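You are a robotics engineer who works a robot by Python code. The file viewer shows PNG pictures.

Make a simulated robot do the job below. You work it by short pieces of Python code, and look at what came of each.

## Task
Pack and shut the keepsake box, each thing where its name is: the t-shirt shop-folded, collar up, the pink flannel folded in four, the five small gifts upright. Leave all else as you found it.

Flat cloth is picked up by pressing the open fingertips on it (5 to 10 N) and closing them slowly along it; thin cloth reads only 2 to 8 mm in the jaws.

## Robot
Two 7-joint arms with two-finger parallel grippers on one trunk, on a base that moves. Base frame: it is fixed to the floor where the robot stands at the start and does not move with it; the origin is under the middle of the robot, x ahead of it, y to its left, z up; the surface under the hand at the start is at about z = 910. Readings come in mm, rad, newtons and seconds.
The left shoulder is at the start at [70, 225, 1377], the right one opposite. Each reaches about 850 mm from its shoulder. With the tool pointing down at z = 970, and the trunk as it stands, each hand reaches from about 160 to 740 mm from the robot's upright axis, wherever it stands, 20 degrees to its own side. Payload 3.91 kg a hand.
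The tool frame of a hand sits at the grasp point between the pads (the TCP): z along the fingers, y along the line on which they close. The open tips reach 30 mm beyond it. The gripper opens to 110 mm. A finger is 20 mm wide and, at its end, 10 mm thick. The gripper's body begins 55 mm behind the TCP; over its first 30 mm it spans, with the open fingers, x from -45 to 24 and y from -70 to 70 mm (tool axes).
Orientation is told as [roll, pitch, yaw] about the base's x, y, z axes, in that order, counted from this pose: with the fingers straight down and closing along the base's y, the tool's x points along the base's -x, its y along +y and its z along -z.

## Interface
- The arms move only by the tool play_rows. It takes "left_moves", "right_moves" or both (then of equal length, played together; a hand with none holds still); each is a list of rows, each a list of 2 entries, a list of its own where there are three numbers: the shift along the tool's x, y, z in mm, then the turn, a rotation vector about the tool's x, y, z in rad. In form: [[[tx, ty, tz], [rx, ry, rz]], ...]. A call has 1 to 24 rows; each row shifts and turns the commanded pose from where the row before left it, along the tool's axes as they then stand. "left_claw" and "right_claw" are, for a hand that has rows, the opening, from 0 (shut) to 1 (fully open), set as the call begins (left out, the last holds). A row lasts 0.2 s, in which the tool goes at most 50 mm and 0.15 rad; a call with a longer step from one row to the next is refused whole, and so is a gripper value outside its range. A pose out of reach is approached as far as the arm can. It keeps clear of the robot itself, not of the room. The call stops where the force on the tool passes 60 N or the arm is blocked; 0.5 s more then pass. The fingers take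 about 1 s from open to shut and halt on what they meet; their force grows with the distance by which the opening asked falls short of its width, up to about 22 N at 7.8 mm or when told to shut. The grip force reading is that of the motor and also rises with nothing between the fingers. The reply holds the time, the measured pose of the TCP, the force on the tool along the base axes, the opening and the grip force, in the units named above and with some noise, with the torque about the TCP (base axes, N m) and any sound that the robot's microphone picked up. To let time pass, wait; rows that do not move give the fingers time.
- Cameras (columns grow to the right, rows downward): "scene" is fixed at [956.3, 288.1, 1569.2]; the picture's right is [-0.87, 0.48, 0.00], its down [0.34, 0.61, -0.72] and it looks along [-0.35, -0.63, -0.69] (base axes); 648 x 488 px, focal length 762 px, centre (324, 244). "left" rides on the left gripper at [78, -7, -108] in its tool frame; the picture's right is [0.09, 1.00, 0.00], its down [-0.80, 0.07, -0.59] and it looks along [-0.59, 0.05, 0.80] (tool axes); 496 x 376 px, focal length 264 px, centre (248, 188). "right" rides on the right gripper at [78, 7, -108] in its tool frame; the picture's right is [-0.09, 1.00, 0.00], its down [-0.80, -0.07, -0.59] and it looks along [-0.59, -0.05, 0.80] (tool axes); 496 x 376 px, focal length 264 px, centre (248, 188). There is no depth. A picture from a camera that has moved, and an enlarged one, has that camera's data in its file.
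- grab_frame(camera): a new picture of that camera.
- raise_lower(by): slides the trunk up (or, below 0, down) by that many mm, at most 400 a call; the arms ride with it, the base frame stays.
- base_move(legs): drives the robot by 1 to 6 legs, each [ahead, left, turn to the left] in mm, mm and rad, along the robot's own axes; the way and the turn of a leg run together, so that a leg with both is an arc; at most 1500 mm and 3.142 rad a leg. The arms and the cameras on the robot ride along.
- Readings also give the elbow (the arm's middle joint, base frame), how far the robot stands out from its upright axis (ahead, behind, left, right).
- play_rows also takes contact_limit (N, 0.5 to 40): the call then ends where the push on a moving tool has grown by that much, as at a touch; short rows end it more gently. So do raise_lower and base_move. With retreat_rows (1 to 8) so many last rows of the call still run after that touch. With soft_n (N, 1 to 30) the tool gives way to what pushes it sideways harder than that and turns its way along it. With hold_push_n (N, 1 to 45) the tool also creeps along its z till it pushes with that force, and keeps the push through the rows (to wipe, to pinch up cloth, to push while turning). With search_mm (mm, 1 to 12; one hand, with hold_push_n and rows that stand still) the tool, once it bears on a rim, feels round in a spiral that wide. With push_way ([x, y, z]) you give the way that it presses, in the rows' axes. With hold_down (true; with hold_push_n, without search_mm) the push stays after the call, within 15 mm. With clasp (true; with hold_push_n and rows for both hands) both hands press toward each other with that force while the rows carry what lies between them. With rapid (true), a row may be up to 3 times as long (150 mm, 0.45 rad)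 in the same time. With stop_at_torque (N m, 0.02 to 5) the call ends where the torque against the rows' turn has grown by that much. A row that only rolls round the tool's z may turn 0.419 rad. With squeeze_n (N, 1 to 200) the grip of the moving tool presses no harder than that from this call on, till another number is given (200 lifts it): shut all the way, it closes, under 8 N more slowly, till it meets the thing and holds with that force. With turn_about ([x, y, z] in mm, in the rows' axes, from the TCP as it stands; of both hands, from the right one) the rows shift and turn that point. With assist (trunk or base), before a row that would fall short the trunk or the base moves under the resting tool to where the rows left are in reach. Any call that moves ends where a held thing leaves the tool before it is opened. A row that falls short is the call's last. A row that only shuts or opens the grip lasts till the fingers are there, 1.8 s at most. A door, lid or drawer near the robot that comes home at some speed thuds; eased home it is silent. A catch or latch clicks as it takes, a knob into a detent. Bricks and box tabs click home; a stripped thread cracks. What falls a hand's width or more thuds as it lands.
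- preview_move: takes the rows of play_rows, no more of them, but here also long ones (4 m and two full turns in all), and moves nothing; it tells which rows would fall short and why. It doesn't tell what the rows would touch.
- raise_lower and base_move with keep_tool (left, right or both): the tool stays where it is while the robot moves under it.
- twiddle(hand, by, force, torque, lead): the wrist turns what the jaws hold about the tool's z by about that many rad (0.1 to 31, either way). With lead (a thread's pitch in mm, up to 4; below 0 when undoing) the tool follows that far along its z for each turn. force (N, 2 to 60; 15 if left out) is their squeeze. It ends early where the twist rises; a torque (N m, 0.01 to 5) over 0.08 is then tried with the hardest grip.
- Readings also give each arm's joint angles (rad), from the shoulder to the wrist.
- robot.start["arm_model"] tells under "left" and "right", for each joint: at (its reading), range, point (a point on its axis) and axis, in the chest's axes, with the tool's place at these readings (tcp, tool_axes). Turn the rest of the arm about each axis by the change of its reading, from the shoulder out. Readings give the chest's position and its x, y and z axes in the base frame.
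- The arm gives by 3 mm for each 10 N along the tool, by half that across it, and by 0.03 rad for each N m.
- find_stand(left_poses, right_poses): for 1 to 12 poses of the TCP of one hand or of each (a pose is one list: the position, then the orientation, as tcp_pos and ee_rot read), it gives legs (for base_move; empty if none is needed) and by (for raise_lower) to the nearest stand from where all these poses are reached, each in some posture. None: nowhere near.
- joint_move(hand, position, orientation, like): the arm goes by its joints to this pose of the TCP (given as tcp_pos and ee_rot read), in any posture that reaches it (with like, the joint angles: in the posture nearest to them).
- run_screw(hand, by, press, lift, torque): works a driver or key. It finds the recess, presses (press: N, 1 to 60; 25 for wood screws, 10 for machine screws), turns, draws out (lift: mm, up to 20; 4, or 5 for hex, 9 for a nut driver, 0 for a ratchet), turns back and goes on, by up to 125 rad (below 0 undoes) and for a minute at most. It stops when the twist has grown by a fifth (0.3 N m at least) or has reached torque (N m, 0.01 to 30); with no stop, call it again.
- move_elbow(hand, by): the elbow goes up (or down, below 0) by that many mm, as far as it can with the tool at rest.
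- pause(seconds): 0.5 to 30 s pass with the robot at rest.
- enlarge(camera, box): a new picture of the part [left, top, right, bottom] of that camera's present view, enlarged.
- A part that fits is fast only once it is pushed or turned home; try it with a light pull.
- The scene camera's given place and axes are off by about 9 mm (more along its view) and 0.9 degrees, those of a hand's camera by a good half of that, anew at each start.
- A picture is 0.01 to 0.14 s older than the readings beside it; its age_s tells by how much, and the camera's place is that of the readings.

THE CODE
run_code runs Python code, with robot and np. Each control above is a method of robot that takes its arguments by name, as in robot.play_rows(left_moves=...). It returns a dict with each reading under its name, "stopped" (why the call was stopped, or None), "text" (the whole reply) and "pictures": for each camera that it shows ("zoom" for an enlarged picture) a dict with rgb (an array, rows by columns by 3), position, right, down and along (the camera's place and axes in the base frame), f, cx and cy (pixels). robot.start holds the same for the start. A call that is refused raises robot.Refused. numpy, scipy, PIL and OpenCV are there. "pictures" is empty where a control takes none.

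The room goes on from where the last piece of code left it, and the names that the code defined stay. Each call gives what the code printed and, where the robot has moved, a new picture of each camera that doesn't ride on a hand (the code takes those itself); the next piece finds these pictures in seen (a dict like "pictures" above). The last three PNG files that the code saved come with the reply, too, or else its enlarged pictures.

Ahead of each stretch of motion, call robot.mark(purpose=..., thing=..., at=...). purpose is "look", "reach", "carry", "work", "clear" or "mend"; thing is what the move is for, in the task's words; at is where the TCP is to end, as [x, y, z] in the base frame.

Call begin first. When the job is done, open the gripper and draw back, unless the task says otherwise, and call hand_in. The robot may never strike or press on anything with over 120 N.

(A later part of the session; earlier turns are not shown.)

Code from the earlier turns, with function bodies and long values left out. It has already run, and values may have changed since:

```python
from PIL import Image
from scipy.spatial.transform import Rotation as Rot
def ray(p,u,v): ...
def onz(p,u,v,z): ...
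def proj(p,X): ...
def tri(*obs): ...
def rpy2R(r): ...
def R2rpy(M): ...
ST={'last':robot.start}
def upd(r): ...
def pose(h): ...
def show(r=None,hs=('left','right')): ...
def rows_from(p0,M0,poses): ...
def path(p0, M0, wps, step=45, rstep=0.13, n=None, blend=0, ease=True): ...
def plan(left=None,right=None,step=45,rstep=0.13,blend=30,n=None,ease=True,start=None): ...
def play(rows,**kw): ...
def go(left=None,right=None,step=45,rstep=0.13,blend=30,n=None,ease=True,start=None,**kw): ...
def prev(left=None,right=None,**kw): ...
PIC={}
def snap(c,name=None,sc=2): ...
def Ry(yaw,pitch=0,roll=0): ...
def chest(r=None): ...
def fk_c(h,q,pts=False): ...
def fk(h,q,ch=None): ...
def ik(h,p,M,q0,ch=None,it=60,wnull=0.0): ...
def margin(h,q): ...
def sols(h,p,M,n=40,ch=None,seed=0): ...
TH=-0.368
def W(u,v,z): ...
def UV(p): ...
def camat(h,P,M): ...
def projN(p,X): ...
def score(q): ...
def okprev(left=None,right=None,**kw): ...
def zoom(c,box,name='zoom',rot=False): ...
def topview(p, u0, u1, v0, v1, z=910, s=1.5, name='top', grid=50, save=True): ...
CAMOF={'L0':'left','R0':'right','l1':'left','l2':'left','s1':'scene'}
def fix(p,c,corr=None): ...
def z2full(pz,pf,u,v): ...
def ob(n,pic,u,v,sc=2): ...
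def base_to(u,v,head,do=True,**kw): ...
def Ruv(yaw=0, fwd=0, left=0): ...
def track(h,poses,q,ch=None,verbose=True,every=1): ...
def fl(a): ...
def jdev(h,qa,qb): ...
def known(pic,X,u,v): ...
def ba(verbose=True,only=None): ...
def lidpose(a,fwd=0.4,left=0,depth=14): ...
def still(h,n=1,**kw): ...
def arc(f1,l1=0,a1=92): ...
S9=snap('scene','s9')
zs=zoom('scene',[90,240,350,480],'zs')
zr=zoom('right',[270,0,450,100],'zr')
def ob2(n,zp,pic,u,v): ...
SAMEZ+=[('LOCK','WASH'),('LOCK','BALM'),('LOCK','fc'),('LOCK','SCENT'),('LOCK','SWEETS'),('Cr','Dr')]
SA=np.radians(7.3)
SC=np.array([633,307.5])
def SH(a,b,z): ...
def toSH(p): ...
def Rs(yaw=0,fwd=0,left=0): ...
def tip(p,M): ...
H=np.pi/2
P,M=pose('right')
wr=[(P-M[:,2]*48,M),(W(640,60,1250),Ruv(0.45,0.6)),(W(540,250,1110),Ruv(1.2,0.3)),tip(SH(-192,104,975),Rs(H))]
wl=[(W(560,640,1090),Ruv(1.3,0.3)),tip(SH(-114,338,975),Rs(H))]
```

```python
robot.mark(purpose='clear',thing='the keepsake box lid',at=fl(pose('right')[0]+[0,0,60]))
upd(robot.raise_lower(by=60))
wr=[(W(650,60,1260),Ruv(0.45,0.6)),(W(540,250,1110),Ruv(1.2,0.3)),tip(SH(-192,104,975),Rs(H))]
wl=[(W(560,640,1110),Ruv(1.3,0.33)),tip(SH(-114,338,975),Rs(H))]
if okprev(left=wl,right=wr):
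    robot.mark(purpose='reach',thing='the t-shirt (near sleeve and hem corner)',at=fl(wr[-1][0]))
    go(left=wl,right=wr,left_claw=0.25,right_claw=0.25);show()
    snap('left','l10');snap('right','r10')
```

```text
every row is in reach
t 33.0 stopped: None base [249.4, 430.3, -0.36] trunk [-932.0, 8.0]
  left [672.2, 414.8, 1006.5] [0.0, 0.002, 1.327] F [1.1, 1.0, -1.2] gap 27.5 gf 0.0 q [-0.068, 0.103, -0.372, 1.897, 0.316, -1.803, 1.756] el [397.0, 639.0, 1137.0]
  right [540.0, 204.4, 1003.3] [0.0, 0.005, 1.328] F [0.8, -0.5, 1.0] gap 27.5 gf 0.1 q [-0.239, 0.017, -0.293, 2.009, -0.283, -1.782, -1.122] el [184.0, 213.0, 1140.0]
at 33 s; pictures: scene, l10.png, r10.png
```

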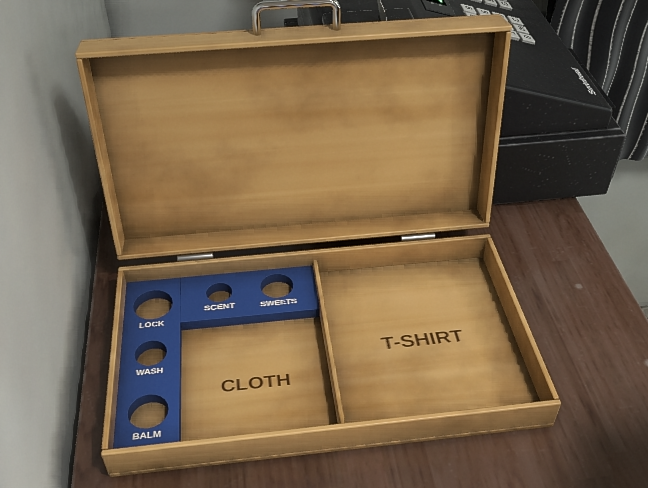

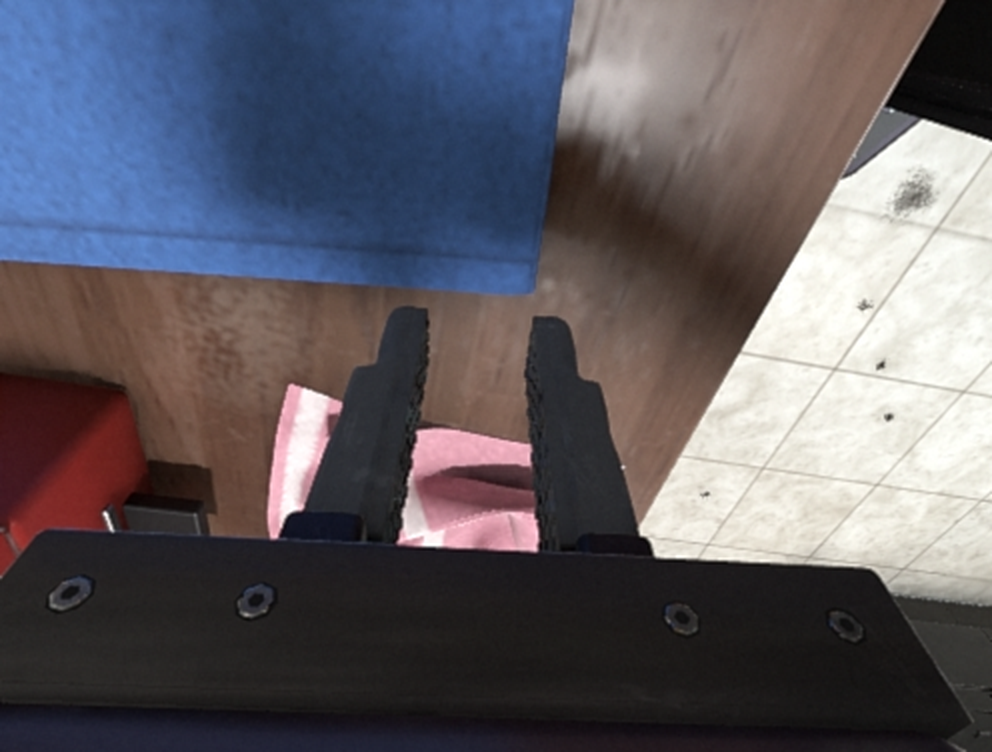

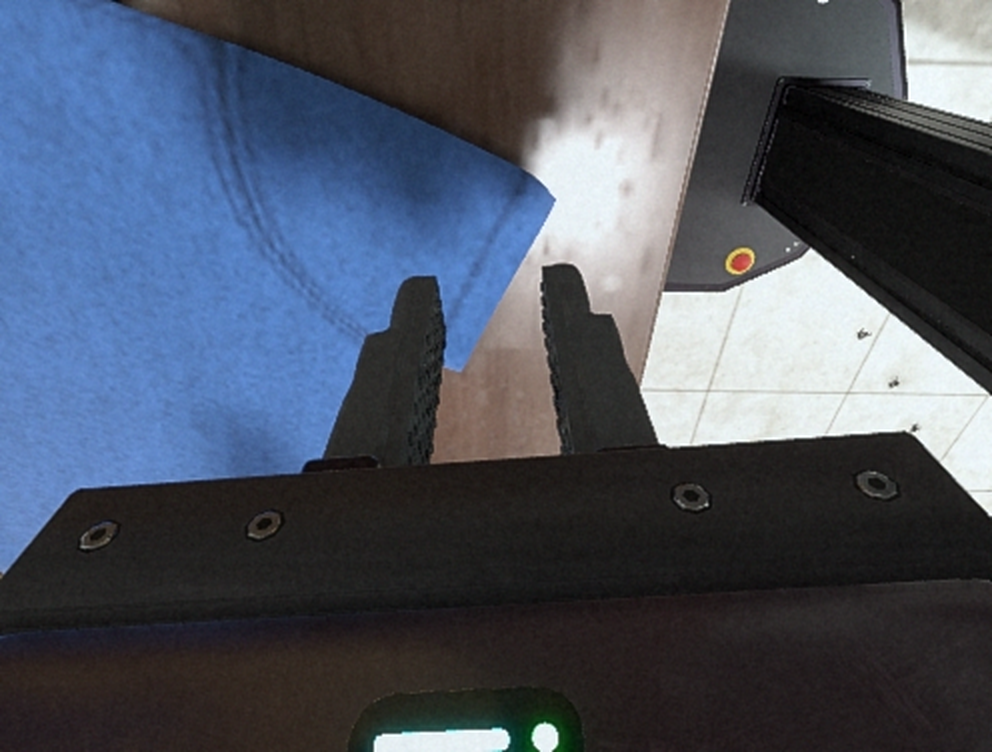

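```python
CAMOF.update(l10='left',r10='right')
def at(pic,u,v,z=913,sc=2): return onz(fix(PIC[pic],CAMOF.get(pic) or {'l':'left','r':'right','s':'scene'}[pic[0]]),u/sc,v/sc,z)
print('hem',[toSH(at('l10',*q)) for q in [(534,293),(573,0),(0,262)]])
print('sleeve',[toSH(at('r10',*q)) for q in [(555,200),(461,372),(236,45)]])
print('edge',[UV(at('l10',*q,911)) for q in [(943,0),(640,525)]],[UV(at('r10',*q,911)) for q in [(728,0),(641,385)]])
for z in (150,200,250,300): print(z,[UV(at('r10',*q,z))-[78,491,0] for q in [(667,290),(724,290),(808,248),(905,95),(895,0),(748,203),(782,82)]])
print('flannel',[UV(at('l10',*q,914)) for q in [(289,383),(340,401),(420,428),(530,444),(270,530)]])
```

```text
hem [array([-134.8,  353.6,  913. ]), array([-134.3,  257.3,  913. ]), array([ 71.9, 356.9, 913. ])]
sleeve [array([-213.4,   94.4,  913. ]), array([-168.7,  168.6,  913. ]), array([-115.1,   36.6,  913. ])]
edge [array([359. , 522.7, 911. ]), array([357.4, 773.1, 911. ])] [array([362.6, 312.5, 911. ]), array([360.1, 459.5, 911. ])]
150 [array([ -7.2, 297.9, 150. ]), array([-121.9,  294. ,  150. ]), array([-256.8,  200.5,  150. ]), array([-313.7,  -62.7,  150. ]), array([-237.1, -185.5,  150. ]), array([-114.7,  119.2,  150. ]), array([-107.7,  -74.1,  150. ])]
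200 [array([ 11.7, 273. , 200. ]), array([-97. , 269.3, 200. ]), array([-224.9,  180.7,  200. ]), array([-278.8,  -68.8,  200. ]), array([-206.1, -185.2,  200. ]), array([-90.2, 103.6, 200. ]), array([-83.6, -79.6, 200. ])]
250 [array([ 30.6, 248.1, 250. ]), array([-72.1, 244.7, 250. ]), array([-192.9,  160.8,  250. ]), array([-243.9,  -74.8,  250. ]), array([-175.2, -184.8,  250. ]), array([-65.6,  88.1, 250. ]), array([-59.4, -85.1, 250. ])]
300 [array([ 49.6, 223.2, 300. ]), array([-47.1, 220. , 300. ]), array([-160.9,  141. ,  300. ]), array([-208.9,  -80.9,  300. ]), array([-144.3, -184.5,  300. ]), array([-41.1,  72.5, 300. ]), array([-35.2, -90.5, 300. ])]
flannel [array([551.1, 707. , 914. ]), array([528.3, 712.9, 914. ]), array([490.1, 721.9, 914. ]), array([435.7, 721.4, 914. ]), array([563.5, 816.5, 914. ])]
at 33 s; pictures: none, as the robot has not moved
```

```python
Z=[[0,0,0],[0,0,0]]
wr=[tip(SH(-188,102,921),Rs(H))];wl=[tip(SH(-114,339,921),Rs(H))]
robot.mark(purpose='reach',thing='the t-shirt (near sleeve and hem corner)',at=fl(wr[-1][0]-[0,0,8]))
go(left=wl,right=wr,step=25);show()
r=upd(robot.play_rows(left_moves=[Z]*5,right_moves=[Z]*5,hold_push_n=7));print(r['text'])
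snap('left','l11');snap('right','r11');
```

```text
t 34.2 stopped: None base [249.4, 430.3, -0.36] trunk [-932.0, 8.0]
  left [671.2, 415.7, 950.8] [0.002, 0.002, 1.333] F [1.5, 0.6, 0.5] gap 27.5 gf 0.1 q [-0.103, 0.061, -0.346, 1.759, 0.325, -1.646, 1.717] el [383.0, 631.0, 1136.0]
  right [542.2, 202.6, 950.1] [0.0, -0.002, 1.328] F [0.3, -0.5, 0.8] gap 27.5 gf 0.1 q [-0.232, 0.054, -0.298, 1.866, -0.284, -1.628, -1.101] el [182.0, 202.0, 1140.0]
clock: 35.5
left_tcp_pos: [671.0, 415.1, 942.4]
left_ee_rot: [-0.004, 0.002, 1.335]
left_wrist_force: [0.0, 2.4, 7.9]
left_mean force: [0.81, 0.96, 2.01]
left_wrist_torque: [-0.02, -0.09, 0.04]
left_finger_gap: 27.5
left_grip_force: 0.0
left_joint angles: [-0.103, 0.052, -0.34, 1.73, 0.325, -1.613, 1.714]
left_elbow: [382.0, 628.0, 1136.0]
right_tcp_pos: [542.7, 202.9, 942.2]
right_ee_rot: [-0.003, -0.002, 1.328]
right_wrist_force: [0.0, -0.7, 11.5]
right_mean force: [0.06, 0.12, 2.14]
right_wrist_torque: [0.14, 0.12, 0.33]
right_finger_gap: 27.5
right_grip_force: 0.0
right_joint angles: [-0.223, 0.061, -0.304, 1.836, -0.283, -1.602, -1.094]
right_elbow: [183.0, 200.0, 1140.0]
left joints allow a turn about the tool's z of: [6.109, -2.094]
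right joints allow a turn about the tool's z of: [5.411, -2.793]
trunk travel left (down, up): [-932.0, 8.0]
robot x, y, heading: [249.4, 430.3, -0.358]
stands out: [460.0, 260.0, 290.0, 300.0]
chest position: [246.3, 429.1, 1436.6]
chest axes: [[0.9364, -0.351, -0.0004], [0.351, 0.9364, 0.0001], [0.0004, -0.0002, 1.0]]
stops so far: 2
at 36 s; pictures: scene, l11.png, r11.png
```

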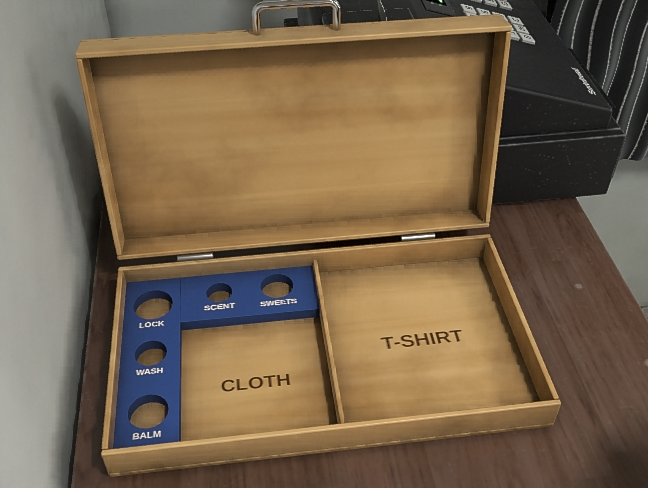

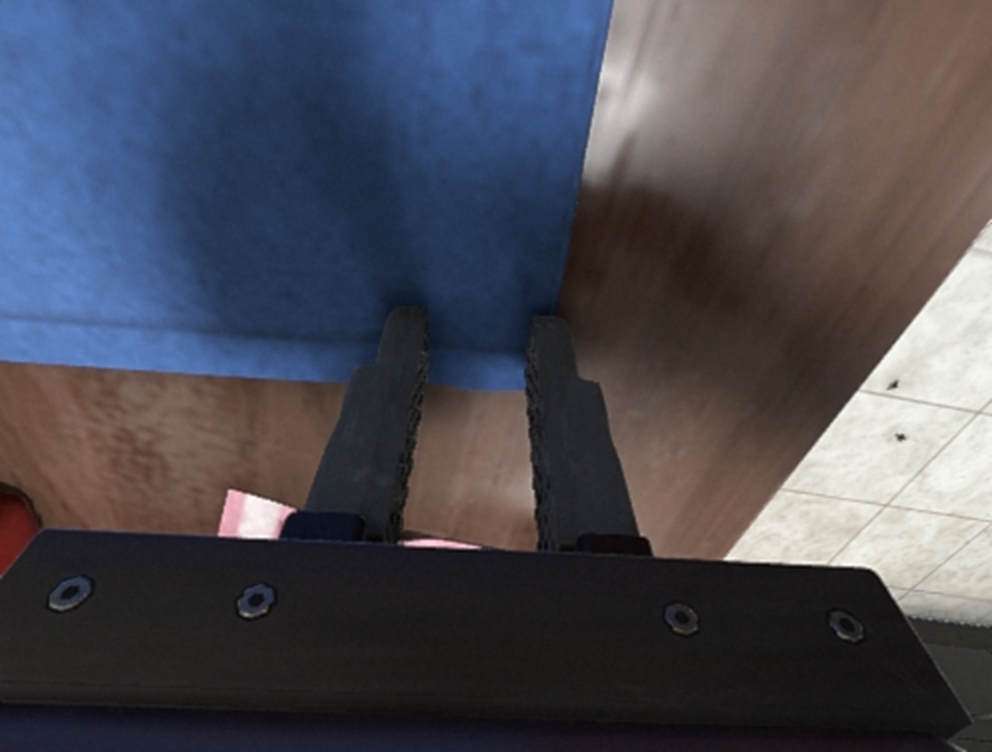

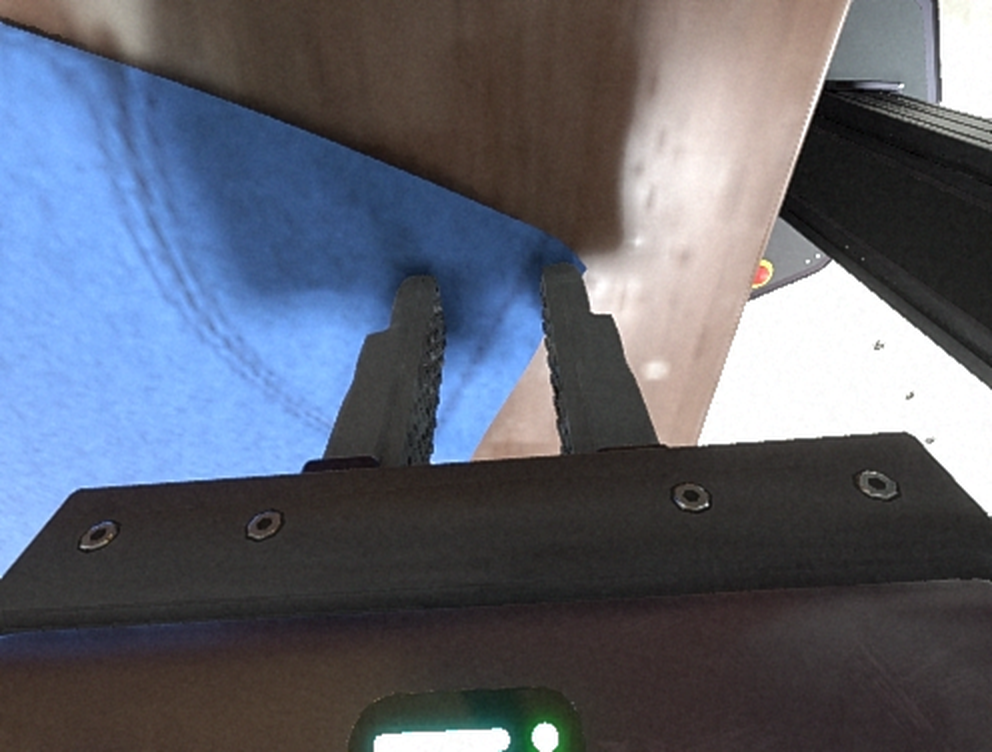

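```python
rows=[Z]+[[[0,-1.8,0],[0,0,0]]]*5+[Z]*2
robot.mark(purpose='work',thing='the t-shirt (pinch)',at=fl(SH(-179,102,942)))
r=upd(robot.play_rows(left_moves=rows,right_moves=rows,hold_push_n=7,left_claw=0,right_claw=0,squeeze_n=21));show()
snap('left','l12');snap('right','r12');
```

```text
t 42.1 stopped: None base [249.4, 430.3, -0.36] trunk [-932.0, 8.0]
  left [679.0, 412.5, 942.5] [0.0, -0.002, 1.328] F [-1.6, 1.9, 8.7] gap 4.0 gf 16.7 q [-0.075, 0.044, -0.335, 1.703, 0.321, -1.62, 1.705] el [389.0, 623.0, 1136.0]
  right [550.8, 200.6, 942.4] [0.0, -0.004, 1.328] F [-2.3, 1.1, 6.5] gap 2.0 gf 10.9 q [-0.199, 0.045, -0.293, 1.812, -0.286, -1.609, -1.105] el [192.0, 201.0, 1139.0]
at 42 s; pictures: scene, l12.png, r12.png
```

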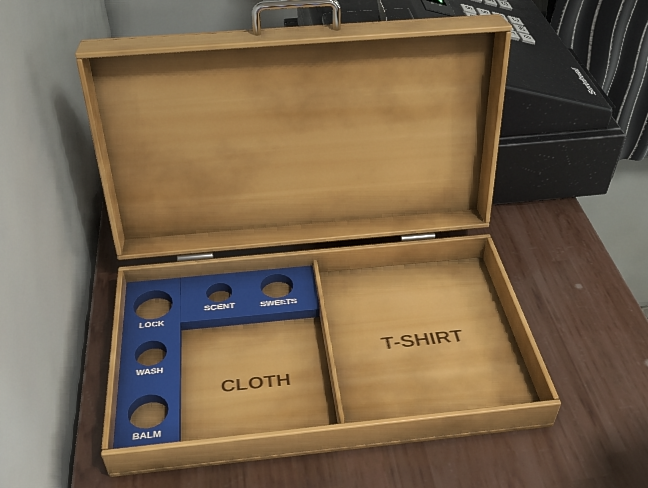

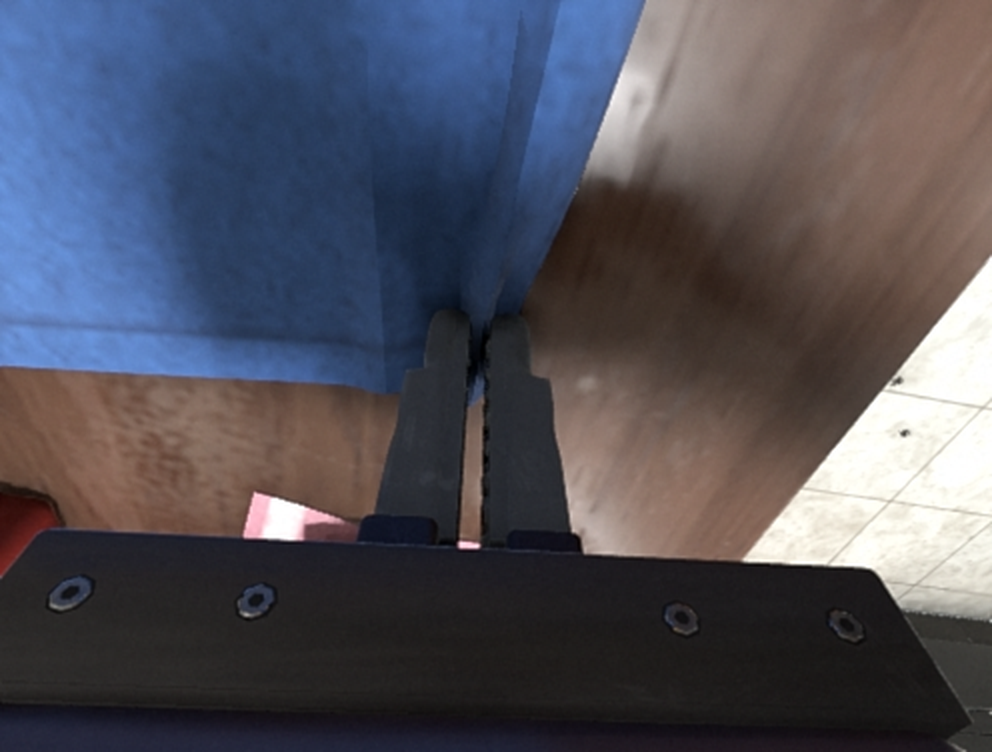

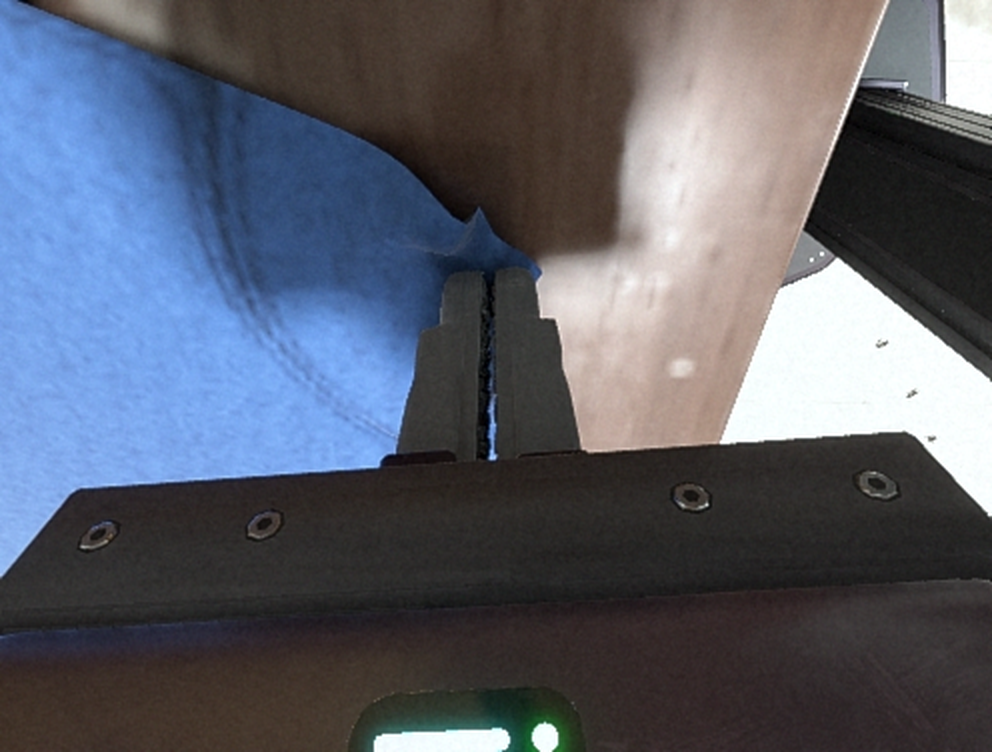

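```python
def tippos(h): P,M=pose(h);return P+30*M[:,2]
def foldarc(h,a1,z1,hgt,f0,f1,yaw,b1=None,n=12,yaw1=None):
    a0,b0,z0=toSH(tippos(h));b1=b0 if b1 is None else b1;out=[];yaw1=yaw if yaw1 is None else yaw1
    for t in np.linspace(0,1,n+1)[1:]:
        s=(1-np.cos(np.pi*t))/2*0.6+0.4*t
        out.append(tip(SH(a0+(a1-a0)*s,b0+(b1-b0)*s,z0+(z1-z0)*t+hgt*np.sin(np.pi*t)),Rs(yaw+(yaw1-yaw)*s,f0+(f1-f0)*t*t)))
    return out
def both(pl,pr):
    d={}
    if pl is not None: d['left_moves']=rows_from(*pose('left'),pl)
    if pr is not None: d['right_moves']=rows_from(*pose('right'),pr)
    return d
pr=foldarc('right',22,926,80,0,-0.3,H,n=16);pl=foldarc('left',-45,925,22,0,-0.28,H,n=16)
rows=both(pl,pr);t=robot.preview_move(**rows)['text'];print(t)
if 'short' not in t:
    robot.mark(purpose='work',thing='the t-shirt (fold the near side in)',at=fl(pr[-1][0]))
    r=play(rows);show();print(toSH(tippos('left')),toSH(tippos('right')))
    snap('left','l13');snap('right','r13')
```

```text
every row is in reach
t 46.6 stopped: None base [249.4, 430.3, -0.36] trunk [-932.0, 8.0]
  left [747.7, 397.6, 950.7] [0.278, 0.0, 1.335] F [1.4, -0.5, 0.1] gap 4.0 gf 16.5 q [0.286, -0.066, -0.182, 1.279, 0.274, -1.843, 1.616] el [479.0, 557.0, 1155.0]
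  right [756.4, 151.6, 952.0] [0.297, 0.003, 1.337] F [0.2, 2.2, -0.5] gap 2.0 gf 10.7 q [0.81, -0.187, -0.131, 0.483, -0.187, -1.602, -1.278] el [465.0, 169.0, 1248.0]
[-43.7 339.7 921.9] [ 22.8 102.7 923.3]
at 47 s; pictures: scene, l13.png, r13.png
```

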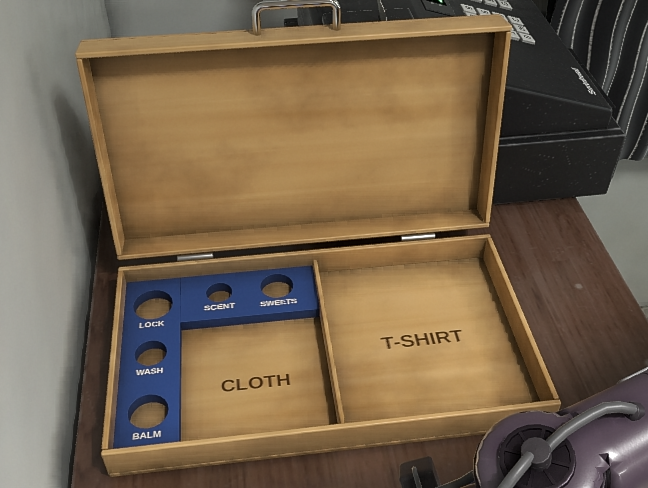

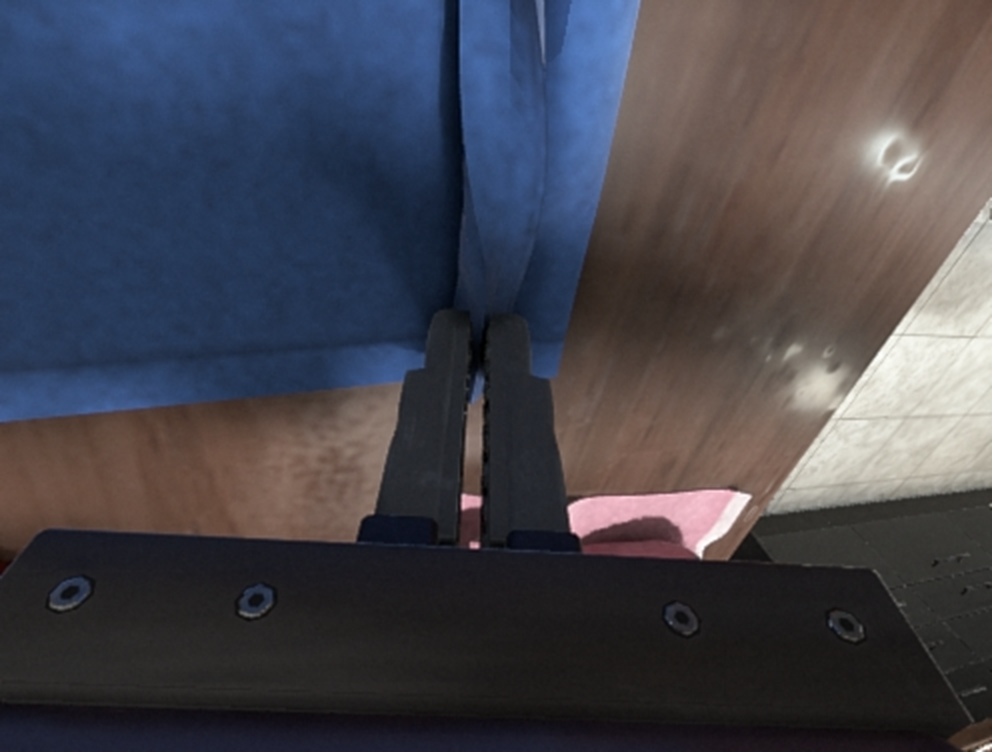

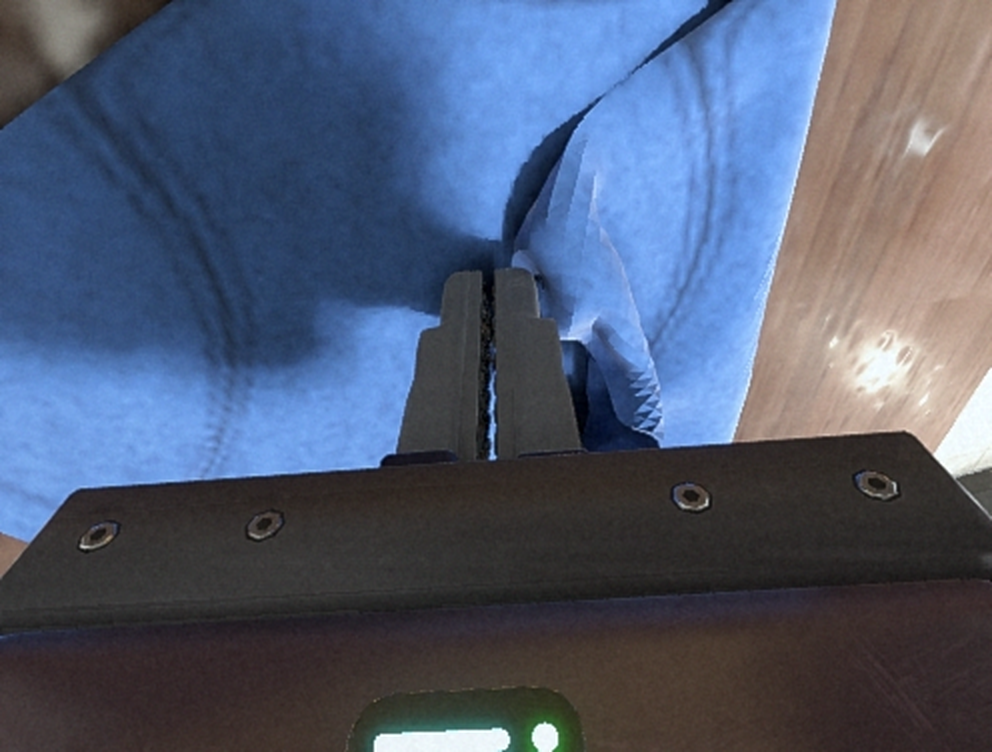

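```python
print('fold L',[toSH(at('l13',*q,915)) for q in [(640,0),(598,190),(556,376)]],'hem',[toSH(at('l13',*q)) for q in [(0,421),(390,383)]])
print('flap L',[toSH(at('l13',*q,922)) for q in [(460,0),(462,190),(545,60),(545,190)]])
print('fold R',[toSH(at('r13',*q,915)) for q in [(835,0),(790,220),(735,440)]],'flap',[toSH(at('r13',*q,920)) for q in [(735,0),(590,115),(513,250),(660,430)]])
print('far sh',[toSH(at('r13',*q)) for q in [(0,128),(145,25)]])
zoom('right',[220,20,380,240],'z1');zoom('left',[190,0,340,210],'z2');
```

```text
fold L [array([-76.5, 256.8, 915. ]), array([-75.7, 298.3, 915. ]), array([-74.2, 359.9, 915. ])] hem [array([ 78.7, 357.8, 913. ]), array([-19.7, 357.6, 913. ])]
flap L [array([-34.4, 260.1, 922. ]), array([-36.8, 296.2, 922. ]), array([-53.3, 268.9, 922. ]), array([-57.6, 296.1, 922. ])]
fold R [array([-80.1,  40. , 915. ]), array([-83.3, 100.7, 915. ]), array([-83. , 201.7, 915. ])] flap [array([-44.9,  37. , 920. ]), array([ -6.8,  57.6, 920. ]), array([ 16. ,  89.1, 920. ]), array([-39.6, 176.3, 920. ])]
far sh [array([120.4,  44. , 913. ]), array([ 86.8,  29.7, 913. ])]
z1 (376, 496, 3)
z2 (376, 496, 3)
at 47 s; pictures: z1.png, z2.png
```

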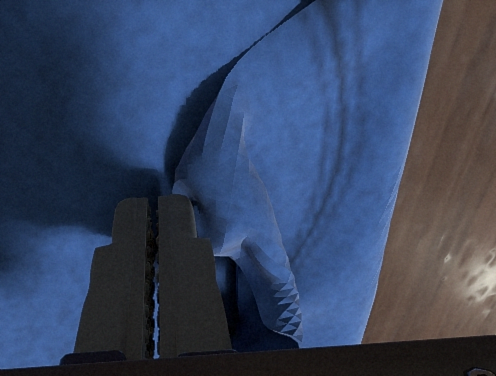

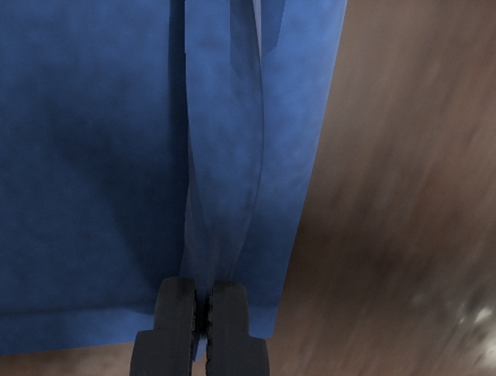

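```python
robot.mark(purpose='clear',thing='the t-shirt (near side)',at=fl(SH(75,102,1030)))
go(right=[tip(SH(31,103,924),Rs(H,-0.3))],n=2)
pl=[tip(SH(a,340,z),Rs(H,f)) for a,z,f in [(-43,922,-.28),(-39,922,-.28),(-32,922,-.26),(-22,923,-.24),(-10,928,-.2),(0,945,-.12),(8,975,0),(12,1005,0.1),(14,1020,0.15)]]
pr=[tip(SH(a,103,z),Rs(H,f)) for a,z,f in [(32,924,-.3),(36,924,-.28),(44,923,-.25),(55,923,-.2),(66,928,-.15),(74,945,-.08),(78,975,0.02),(78,1005,0.1),(78,1020,0.15)]]
rows=both(pl,pr);t=robot.preview_move(**rows)['text'];print(t)
if 'short' not in t:
    r=play(rows,left_claw=0.22,right_claw=0.22);show()
    snap('left','l14');snap('right','r14')
```

```text
every row is in reach
t 50.6 stopped: None base [249.4, 430.3, -0.36] trunk [-932.0, 8.0]
  left [790.3, 387.0, 1049.5] [-0.145, 0.0, 1.328] F [1.6, 0.4, -1.2] gap 24.0 gf 0.0 q [0.232, 0.049, -0.307, 1.672, 0.325, -1.751, 1.669] el [475.0, 593.0, 1149.0]
  right [796.1, 140.7, 1049.7] [-0.143, -0.002, 1.33] F [-0.9, 0.1, 0.9] gap 24.0 gf 0.2 q [0.569, -0.12, -0.187, 1.171, -0.375, -1.607, -1.093] el [412.0, 169.0, 1196.0]
at 51 s; pictures: scene, l14.png, r14.png
```

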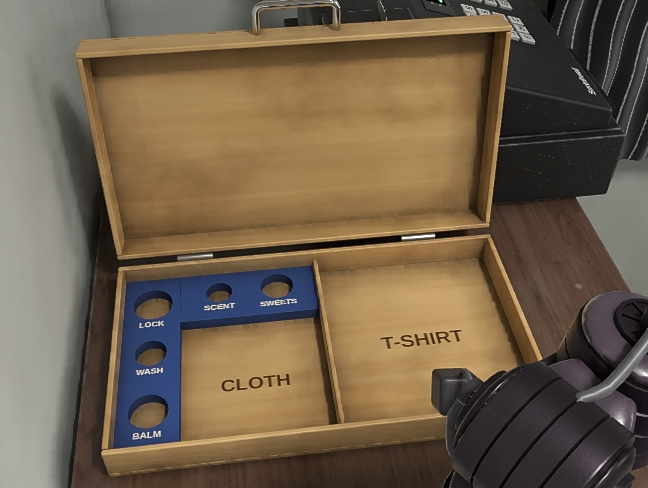

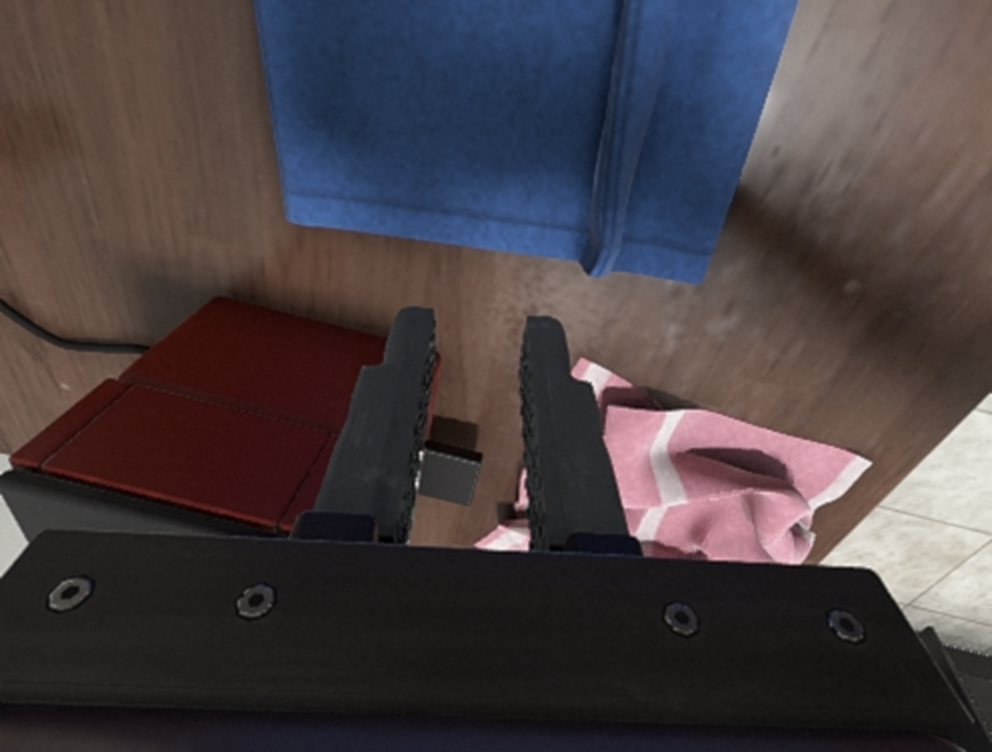

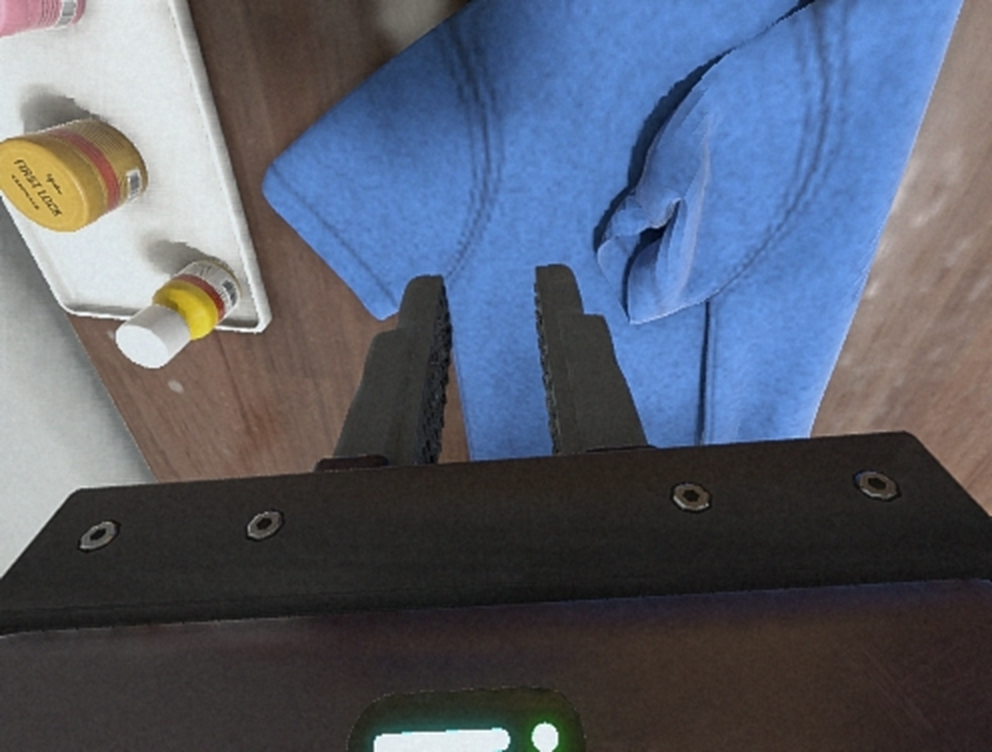

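```python
zoom('right',[270,20,400,180],'z1');zoom('left',[260,0,400,150],'z2')
print('fold L',[toSH(at('l14',*q,915)) for q in [(799,0),(702,283)]],'far',[toSH(at('l14',*q)) for q in [(255,0),(289,222)]])
print('flap L',[toSH(at('l14',*q,918)) for q in [(618,0),(584,265),(612,272)]])
print('fold R',[toSH(at('r14',*q,915)) for q in [(965,0),(890,220),(810,436)]],'flap',[toSH(at('r14',*q,918)) for q in [(597,250),(632,322),(708,303),(703,440)]])
print('far sl',[toSH(at('r14',*q)) for q in [(261,188),(380,320),(452,345),(468,460),(440,25)]])
print('tray',[UV(at('r14',*q,921)) for q in [(185,0),(269,325),(70,312)]])
```

```text
z1 (376, 496, 3)
z2 (376, 496, 3)
fold L [array([-73.3, 252.3, 915. ]), array([-73.7, 357.6, 915. ])] far [array([122.7, 269.3, 913. ]), array([122.5, 356.5, 913. ])]
flap L [array([-13.3, 257.5, 918. ]), array([-19.5, 355.5, 918. ]), array([-32.6, 357. , 918. ])]
fold R [array([-72.1,  47.1, 915. ]), array([-73.6, 122.8, 915. ]), array([-72.8, 247. , 915. ])] flap [array([ 47.2, 131.4, 918. ]), array([ 29.1, 170.3, 918. ]), array([ -5.7, 159.9, 918. ]), array([-15.6, 249.7, 918. ])]
far sl [array([207. ,  97.3, 913. ]), array([163.8, 171.3, 913. ]), array([125.3, 187.7, 913. ]), array([127.5, 279. , 913. ]), array([108.9,  39.5, 913. ])]
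tray [array([834.5, 356.5, 921. ]), array([835.5, 504.2, 921. ]), array([959.3, 510.5, 921. ])]
at 51 s; pictures: z1.png, z2.png
```

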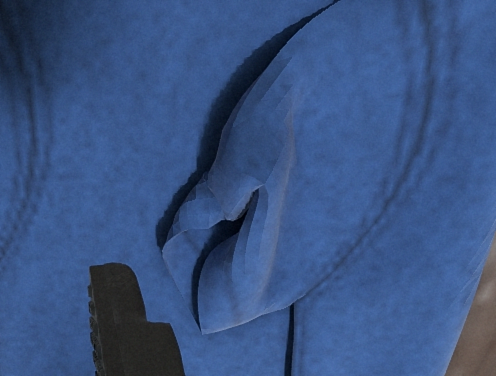

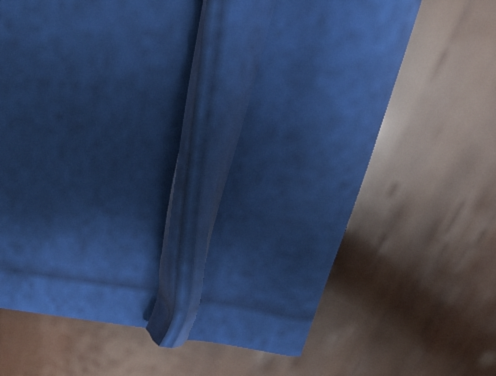

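```python
def chest_at(u,v,dh,z):
    C=Rot.from_euler('z',TH+dh).as_matrix();return W(u,v,z)+C@np.array([3.,-2,0]),C
def summ(h,poses,q0,ch=None):
    q,_=ik(h,*poses[0],q0,ch,it=200);o=track(h,poses,q,ch,verbose=False)
    els=np.array([UV(fk(h,q,ch)[2][3]) for q,e in o])
    return 'err %.0f marg %.2f q4min %.2f q6min %.2f q2min %.2f elz %.0f'%(max(e for q,e in o),min(margin(h,q).min() for q,e in o),min(q[3] for q,e in o),min(q[5] for q,e in o),min(q[1] for q,e in o),els[:,2].min())
def arcs(a0,a1,b,hgt,f1,n=8): return [tip(SH(a0+(a1-a0)*(1-np.cos(np.pi*t))/2,b,912+12*t+hgt*np.sin(np.pi*t)),Rs(H,f1*t)) for t in np.linspace(0,1,n)]
for (u,v,dh,z) in [(78,491,0.25,1280),(90,491,0.25,1280),(90,520,0.2,1280),(90,520,0.25,1300),(90,540,0.25,1330),(90,520,0.3,1330),(78,491,0.3,1280)]:
    ch=chest_at(u,v,dh,z)
    print(u,v,dh,z,'\n  R',summ('right',[tip(SH(184,104,960),Rs(H))]+arcs(184,-35,104,80,0.5),ST['last']['right_joint angles'],ch),'\n  L',summ('left',[tip(SH(106,341,960),Rs(H))]+arcs(106,25,341,25,0.5),ST['last']['left_joint angles'],ch))
```

```text
78 491 0.25 1280 
  R err 0 marg 0.05 q4min 0.62 q6min -1.96 q2min -0.15 elz 982 
  L err 0 marg 0.11 q4min 0.74 q6min -1.79 q2min -0.30 elz 1001
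90 491 0.25 1280 
  R err 0 marg 0.04 q4min 0.74 q6min -1.97 q2min -0.15 elz 981 
  L err 0 marg 0.12 q4min 0.85 q6min -1.83 q2min -0.28 elz 998
90 520 0.2 1280 
  R err 0 marg 0.04 q4min 0.69 q6min -1.97 q2min -0.19 elz 982 
  L err 0 marg 0.14 q4min 0.91 q6min -1.85 q2min -0.26 elz 1000
90 520 0.25 1300 
  R err 0 marg 0.08 q4min 0.75 q6min -1.92 q2min -0.16 elz 1002 
  L err 0 marg 0.08 q4min 0.77 q6min -1.77 q2min -0.32 elz 1019
90 540 0.25 1330 
  R err 0 marg 0.16 q4min 0.69 q6min -1.85 q2min -0.15 elz 1032 
  L err 0 marg 0.04 q4min 0.64 q6min -1.68 q2min -0.36 elz 1048
90 520 0.3 1330 
  R err 0 marg 0.15 q4min 0.76 q6min -1.86 q2min -0.13 elz 1032 
  L err 0 marg 0.03 q4min 0.56 q6min -1.65 q2min -0.37 elz 1049
78 491 0.3 1280 
  R err 0 marg 0.04 q4min 0.73 q6min -1.97 q2min -0.14 elz 981 
  L err 0 marg 0.05 q4min 0.62 q6min -1.74 q2min -0.36 elz 1003
at 51 s; pictures: none, as the robot has not moved
```

```python
robot.mark(purpose='reach',thing='the t-shirt (far sleeve and hem corner)',at=fl(SH(184,104,1000)))
r=base_to(86,520,TH+0.25,keep_tool='both');show()
if not r['stopped']:
    wr=[tip(SH(184,105,968),Rs(H,0.25))];wl=[tip(SH(106,341,968),Rs(H,0.2))]
    if okprev(left=wl,right=wr):
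        go(left=wl,right=wr,step=35);
        r=upd(robot.raise_lower(by=-135,keep_tool='both'));show()
        snap('left','l15');snap('right','r15')
```

```text
leg [11.762788797144154, 27.57375685257218, 0.242]
base uv [ 82.6 518.1   0. ] 0.256
t 53.4 stopped: None base [263.5, 453.7, -0.112] trunk [-931.0, 9.0]
  left [789.9, 386.1, 1050.0] [-0.152, -0.002, 1.332] F [0.4, 1.3, -1.6] gap 24.0 gf 0.1 q [0.382, -0.122, -0.576, 1.44, 0.314, -1.691, 1.724] el [479.0, 607.0, 1167.0]
  right [795.0, 139.6, 1049.7] [-0.141, -0.007, 1.33] F [0.6, 1.9, 1.9] gap 24.0 gf 0.0 q [0.339, -0.021, 0.164, 1.52, -0.442, -1.719, -1.166] el [424.0, 211.0, 1160.0]
left hand would fall short: row 1, 2, 3, 4 (row 1: the arm would meet the robot's body; short by 8.0 mm and 0.0 rad; another posture of the arm reaches the last pose; with assist the robot looks for a place from which the rows are in reach)
at 53 s; pictures: scene
```

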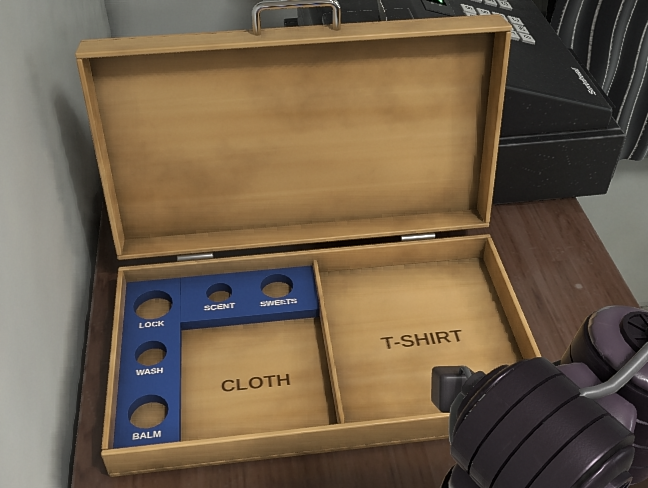

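```python
print(ST['last']['text'])
P,M=pose('left')
for nm,d in dict(u=W(40,0,0),mu=W(-40,0,0),v=W(0,40,0),mv=W(0,-40,0),z=W(0,0,40),mz=W(0,0,-40),uz=W(90,10,-50)).items():
    print(nm,end=' ');prev(left=[(P+d,M)])
prev(left=wl);prev(right=wr)
track('left',path(P,M,wl),ST['last']['left_joint angles']);
```

```text
clock: 53.4
left_tcp_pos: [789.9, 386.1, 1050.0]
left_ee_rot: [-0.152, -0.002, 1.332]
left_wrist_force: [0.4, 1.3, -1.6]
left_wrist_torque: [-0.18, 0.06, -0.14]
left_finger_gap: 24.0
left_grip_force: 0.1
left_joint angles: [0.382, -0.122, -0.576, 1.44, 0.314, -1.691, 1.724]
left_elbow: [479.0, 607.0, 1167.0]
right_tcp_pos: [795.0, 139.6, 1049.7]
right_ee_rot: [-0.141, -0.007, 1.33]
right_wrist_force: [0.6, 1.9, 1.9]
right_wrist_torque: [-0.1, 0.17, 0.26]
right_finger_gap: 24.0
right_grip_force: 0.0
right_joint angles: [0.339, -0.021, 0.164, 1.52, -0.442, -1.719, -1.166]
right_elbow: [424.0, 211.0, 1160.0]
trunk travel left (down, up): [-931.0, 9.0]
robot x, y, heading: [263.5, 453.7, -0.112]
stands out: [620.0, 260.0, 280.0, 350.0]
chest position: [268.9, 451.4, 1436.1]
chest axes: [[0.9932, -0.1162, -0.0041], [0.1162, 0.9932, 0.0011], [0.0039, -0.0015, 1.0]]
stops so far: 2
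u left hand would fall short: row 1, 2 (row 1: the arm would meet the robot's body; short by 11.0 mm and 0.0 rad; another posture of the arm reaches the last pose; with assist the robot looks for a place from which the rows are in reach)
mu every row is in reach
v every row is in reach
mv left hand would fall short: row 1, 2 (row 1: the arm would meet the robot's body; short by 10.0 mm and 0.0 rad; the last pose is in reach with the trunk moved by -50.0 mm; with assist the robot looks for a place from which the rows are in reach)
z every row is in reach
mz every row is in reach
uz left hand would fall short: row 1, 2, 3, 4 (row 1: the arm would meet the robot's body; short by 9.0 mm and 0.0 rad; another posture of the arm reaches the last pose; with assist the robot looks for a place from which the rows are in reach)
left hand would fall short: row 1, 2, 3, 4 (row 1: the arm would meet the robot's body; short by 8.0 mm and 0.0 rad; another posture of the arm reaches the last pose; with assist the robot looks for a place from which the rows are in reach)
every row is in reach
[ 613.2  646.8 1041.2] [0.42, -0.16, -0.54, 1.33, 0.3, -1.63, 1.71] m 0.24 e 0.0 el [ 240.9  731.7 1174.7]
[ 643.5  651.4 1023.7] [0.49, -0.21, -0.48, 1.16, 0.28, -1.52, 1.69] m 0.19 e 0.1 el [ 261.   722.5 1188.1]
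[ 673.8  656.1 1006.2] [0.59, -0.26, -0.41, 0.95, 0.24, -1.4, 1.69] m 0.14 e 0.1 el [ 284.9  715.2 1207.1]
[688.9 658.4 997.4] [0.65, -0.28, -0.37, 0.82, 0.22, -1.33, 1.69] m 0.12 e 0.1 el [ 299.   712.4 1220.1]
at 53 s; pictures: scene
```

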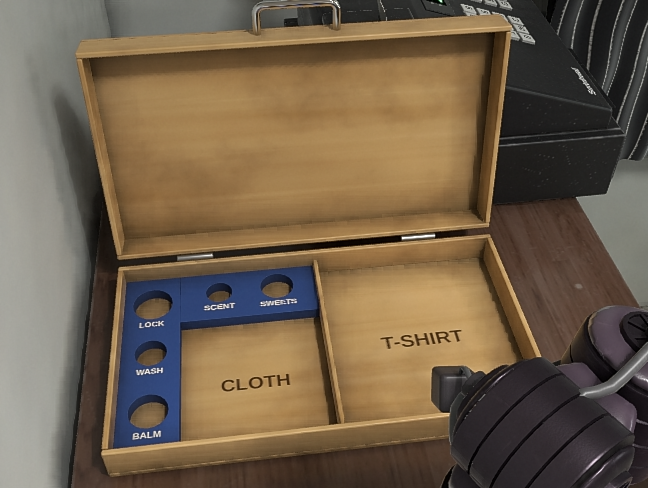

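```python
def nullfam(h,q0,p,M,ch=None,n=14,ds=0.12):
    out=[]
    for sg in (-1,1):
        q=np.array(q0,float);prevn=None
        for i in range(n):
            Pq,Mq,J,AX=fk_c(h,q,True);Jm=np.r_[np.cross(AX,Pq-J).T/300,AX.T];nv=np.linalg.svd(Jm)[2][-1]
            nv=nv*np.sign(nv@prevn) if prevn is not None else nv*sg*np.sign(nv[4])
            prevn=nv;q,e=ik(h,p,M,q+nv*ds,ch)
            if e>1:break
            out.append((sg*(i+1),q.copy()))
    return sorted(out,key=lambda x:x[0])
q0=ST['last']['left_joint angles'];ch=chest_at(82.6,518,0.256,1301)
for i,q in nullfam('left',q0,*pose('left'),n=9,ds=0.2):
    if i<2:
        qq=track('left',path(*pose('left'),wl),q,verbose=False)
        q2,_=ik('left',*tip(SH(106,341,912),Rs(H)),qq[-1][0],ch,it=200)
        print(i,q.round(2).tolist(),UV(fk('left',q)[2][3]),'->',qq[-1][0].round(2).tolist(),q2.round(2).tolist())
```

```text
-9 [0.47, -0.22, -0.25, 1.28, -1.06, -1.7, 2.81] [ 255.6  722.7 1184.5] -> [0.84, -0.13, -0.57, 0.68, -0.73, -1.18, 2.69] [1.09, -0.27, -0.24, 0.37, -0.83, -1.44, 2.62]
-8 [0.44, -0.21, -0.28, 1.31, -0.91, -1.69, 2.68] [ 248.6  724.  1180. ] -> [0.8, -0.14, -0.53, 0.71, -0.66, -1.22, 2.6] [1.04, -0.27, -0.22, 0.45, -0.76, -1.5, 2.54]
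-7 [0.42, -0.2, -0.31, 1.35, -0.77, -1.69, 2.56] [ 242.4  725.6 1176.2] -> [0.77, -0.15, -0.5, 0.74, -0.57, -1.26, 2.5] [0.99, -0.28, -0.2, 0.52, -0.67, -1.54, 2.45]
-6 [0.4, -0.18, -0.34, 1.37, -0.62, -1.69, 2.44] [ 237.3  727.4 1173.1] -> [0.74, -0.17, -0.47, 0.77, -0.47, -1.29, 2.39] [0.95, -0.28, -0.2, 0.58, -0.55, -1.57, 2.34]
-5 [0.39, -0.17, -0.38, 1.4, -0.46, -1.68, 2.32] [ 233.3  729.4 1170.8] -> [0.71, -0.18, -0.44, 0.8, -0.36, -1.31, 2.28] [0.92, -0.29, -0.2, 0.63, -0.43, -1.59, 2.23]
-4 [0.38, -0.16, -0.42, 1.41, -0.31, -1.68, 2.2] [ 230.5  731.3 1169.2] -> [0.69, -0.2, -0.43, 0.82, -0.25, -1.33, 2.16] [0.9, -0.3, -0.22, 0.66, -0.31, -1.6, 2.12]
-3 [0.38, -0.15, -0.46, 1.42, -0.15, -1.68, 2.08] [ 228.9  733.2 1168.3] -> [0.67, -0.22, -0.41, 0.83, -0.13, -1.34, 2.04] [0.88, -0.31, -0.23, 0.69, -0.18, -1.61, 2.01]
-2 [0.38, -0.14, -0.5, 1.42, 0.0, -1.68, 1.96] [ 228.7  734.8 1168. ] -> [0.66, -0.24, -0.4, 0.83, -0.01, -1.34, 1.92] [0.88, -0.32, -0.25, 0.7, -0.05, -1.62, 1.9]
-1 [0.38, -0.14, -0.53, 1.42, 0.16, -1.68, 1.84] [ 229.6  736.  1168.4] -> [0.65, -0.26, -0.39, 0.83, 0.11, -1.34, 1.81] [0.87, -0.33, -0.27, 0.69, 0.08, -1.62, 1.79]
1 [0.41, -0.13, -0.6, 1.4, 0.47, -1.68, 1.6] [ 235.2  736.8 1171.3] -> [0.65, -0.31, -0.35, 0.8, 0.33, -1.32, 1.58] [0.89, -0.35, -0.29, 0.66, 0.32, -1.6, 1.57]
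at 53 s; pictures: none, as the robot has not moved
```

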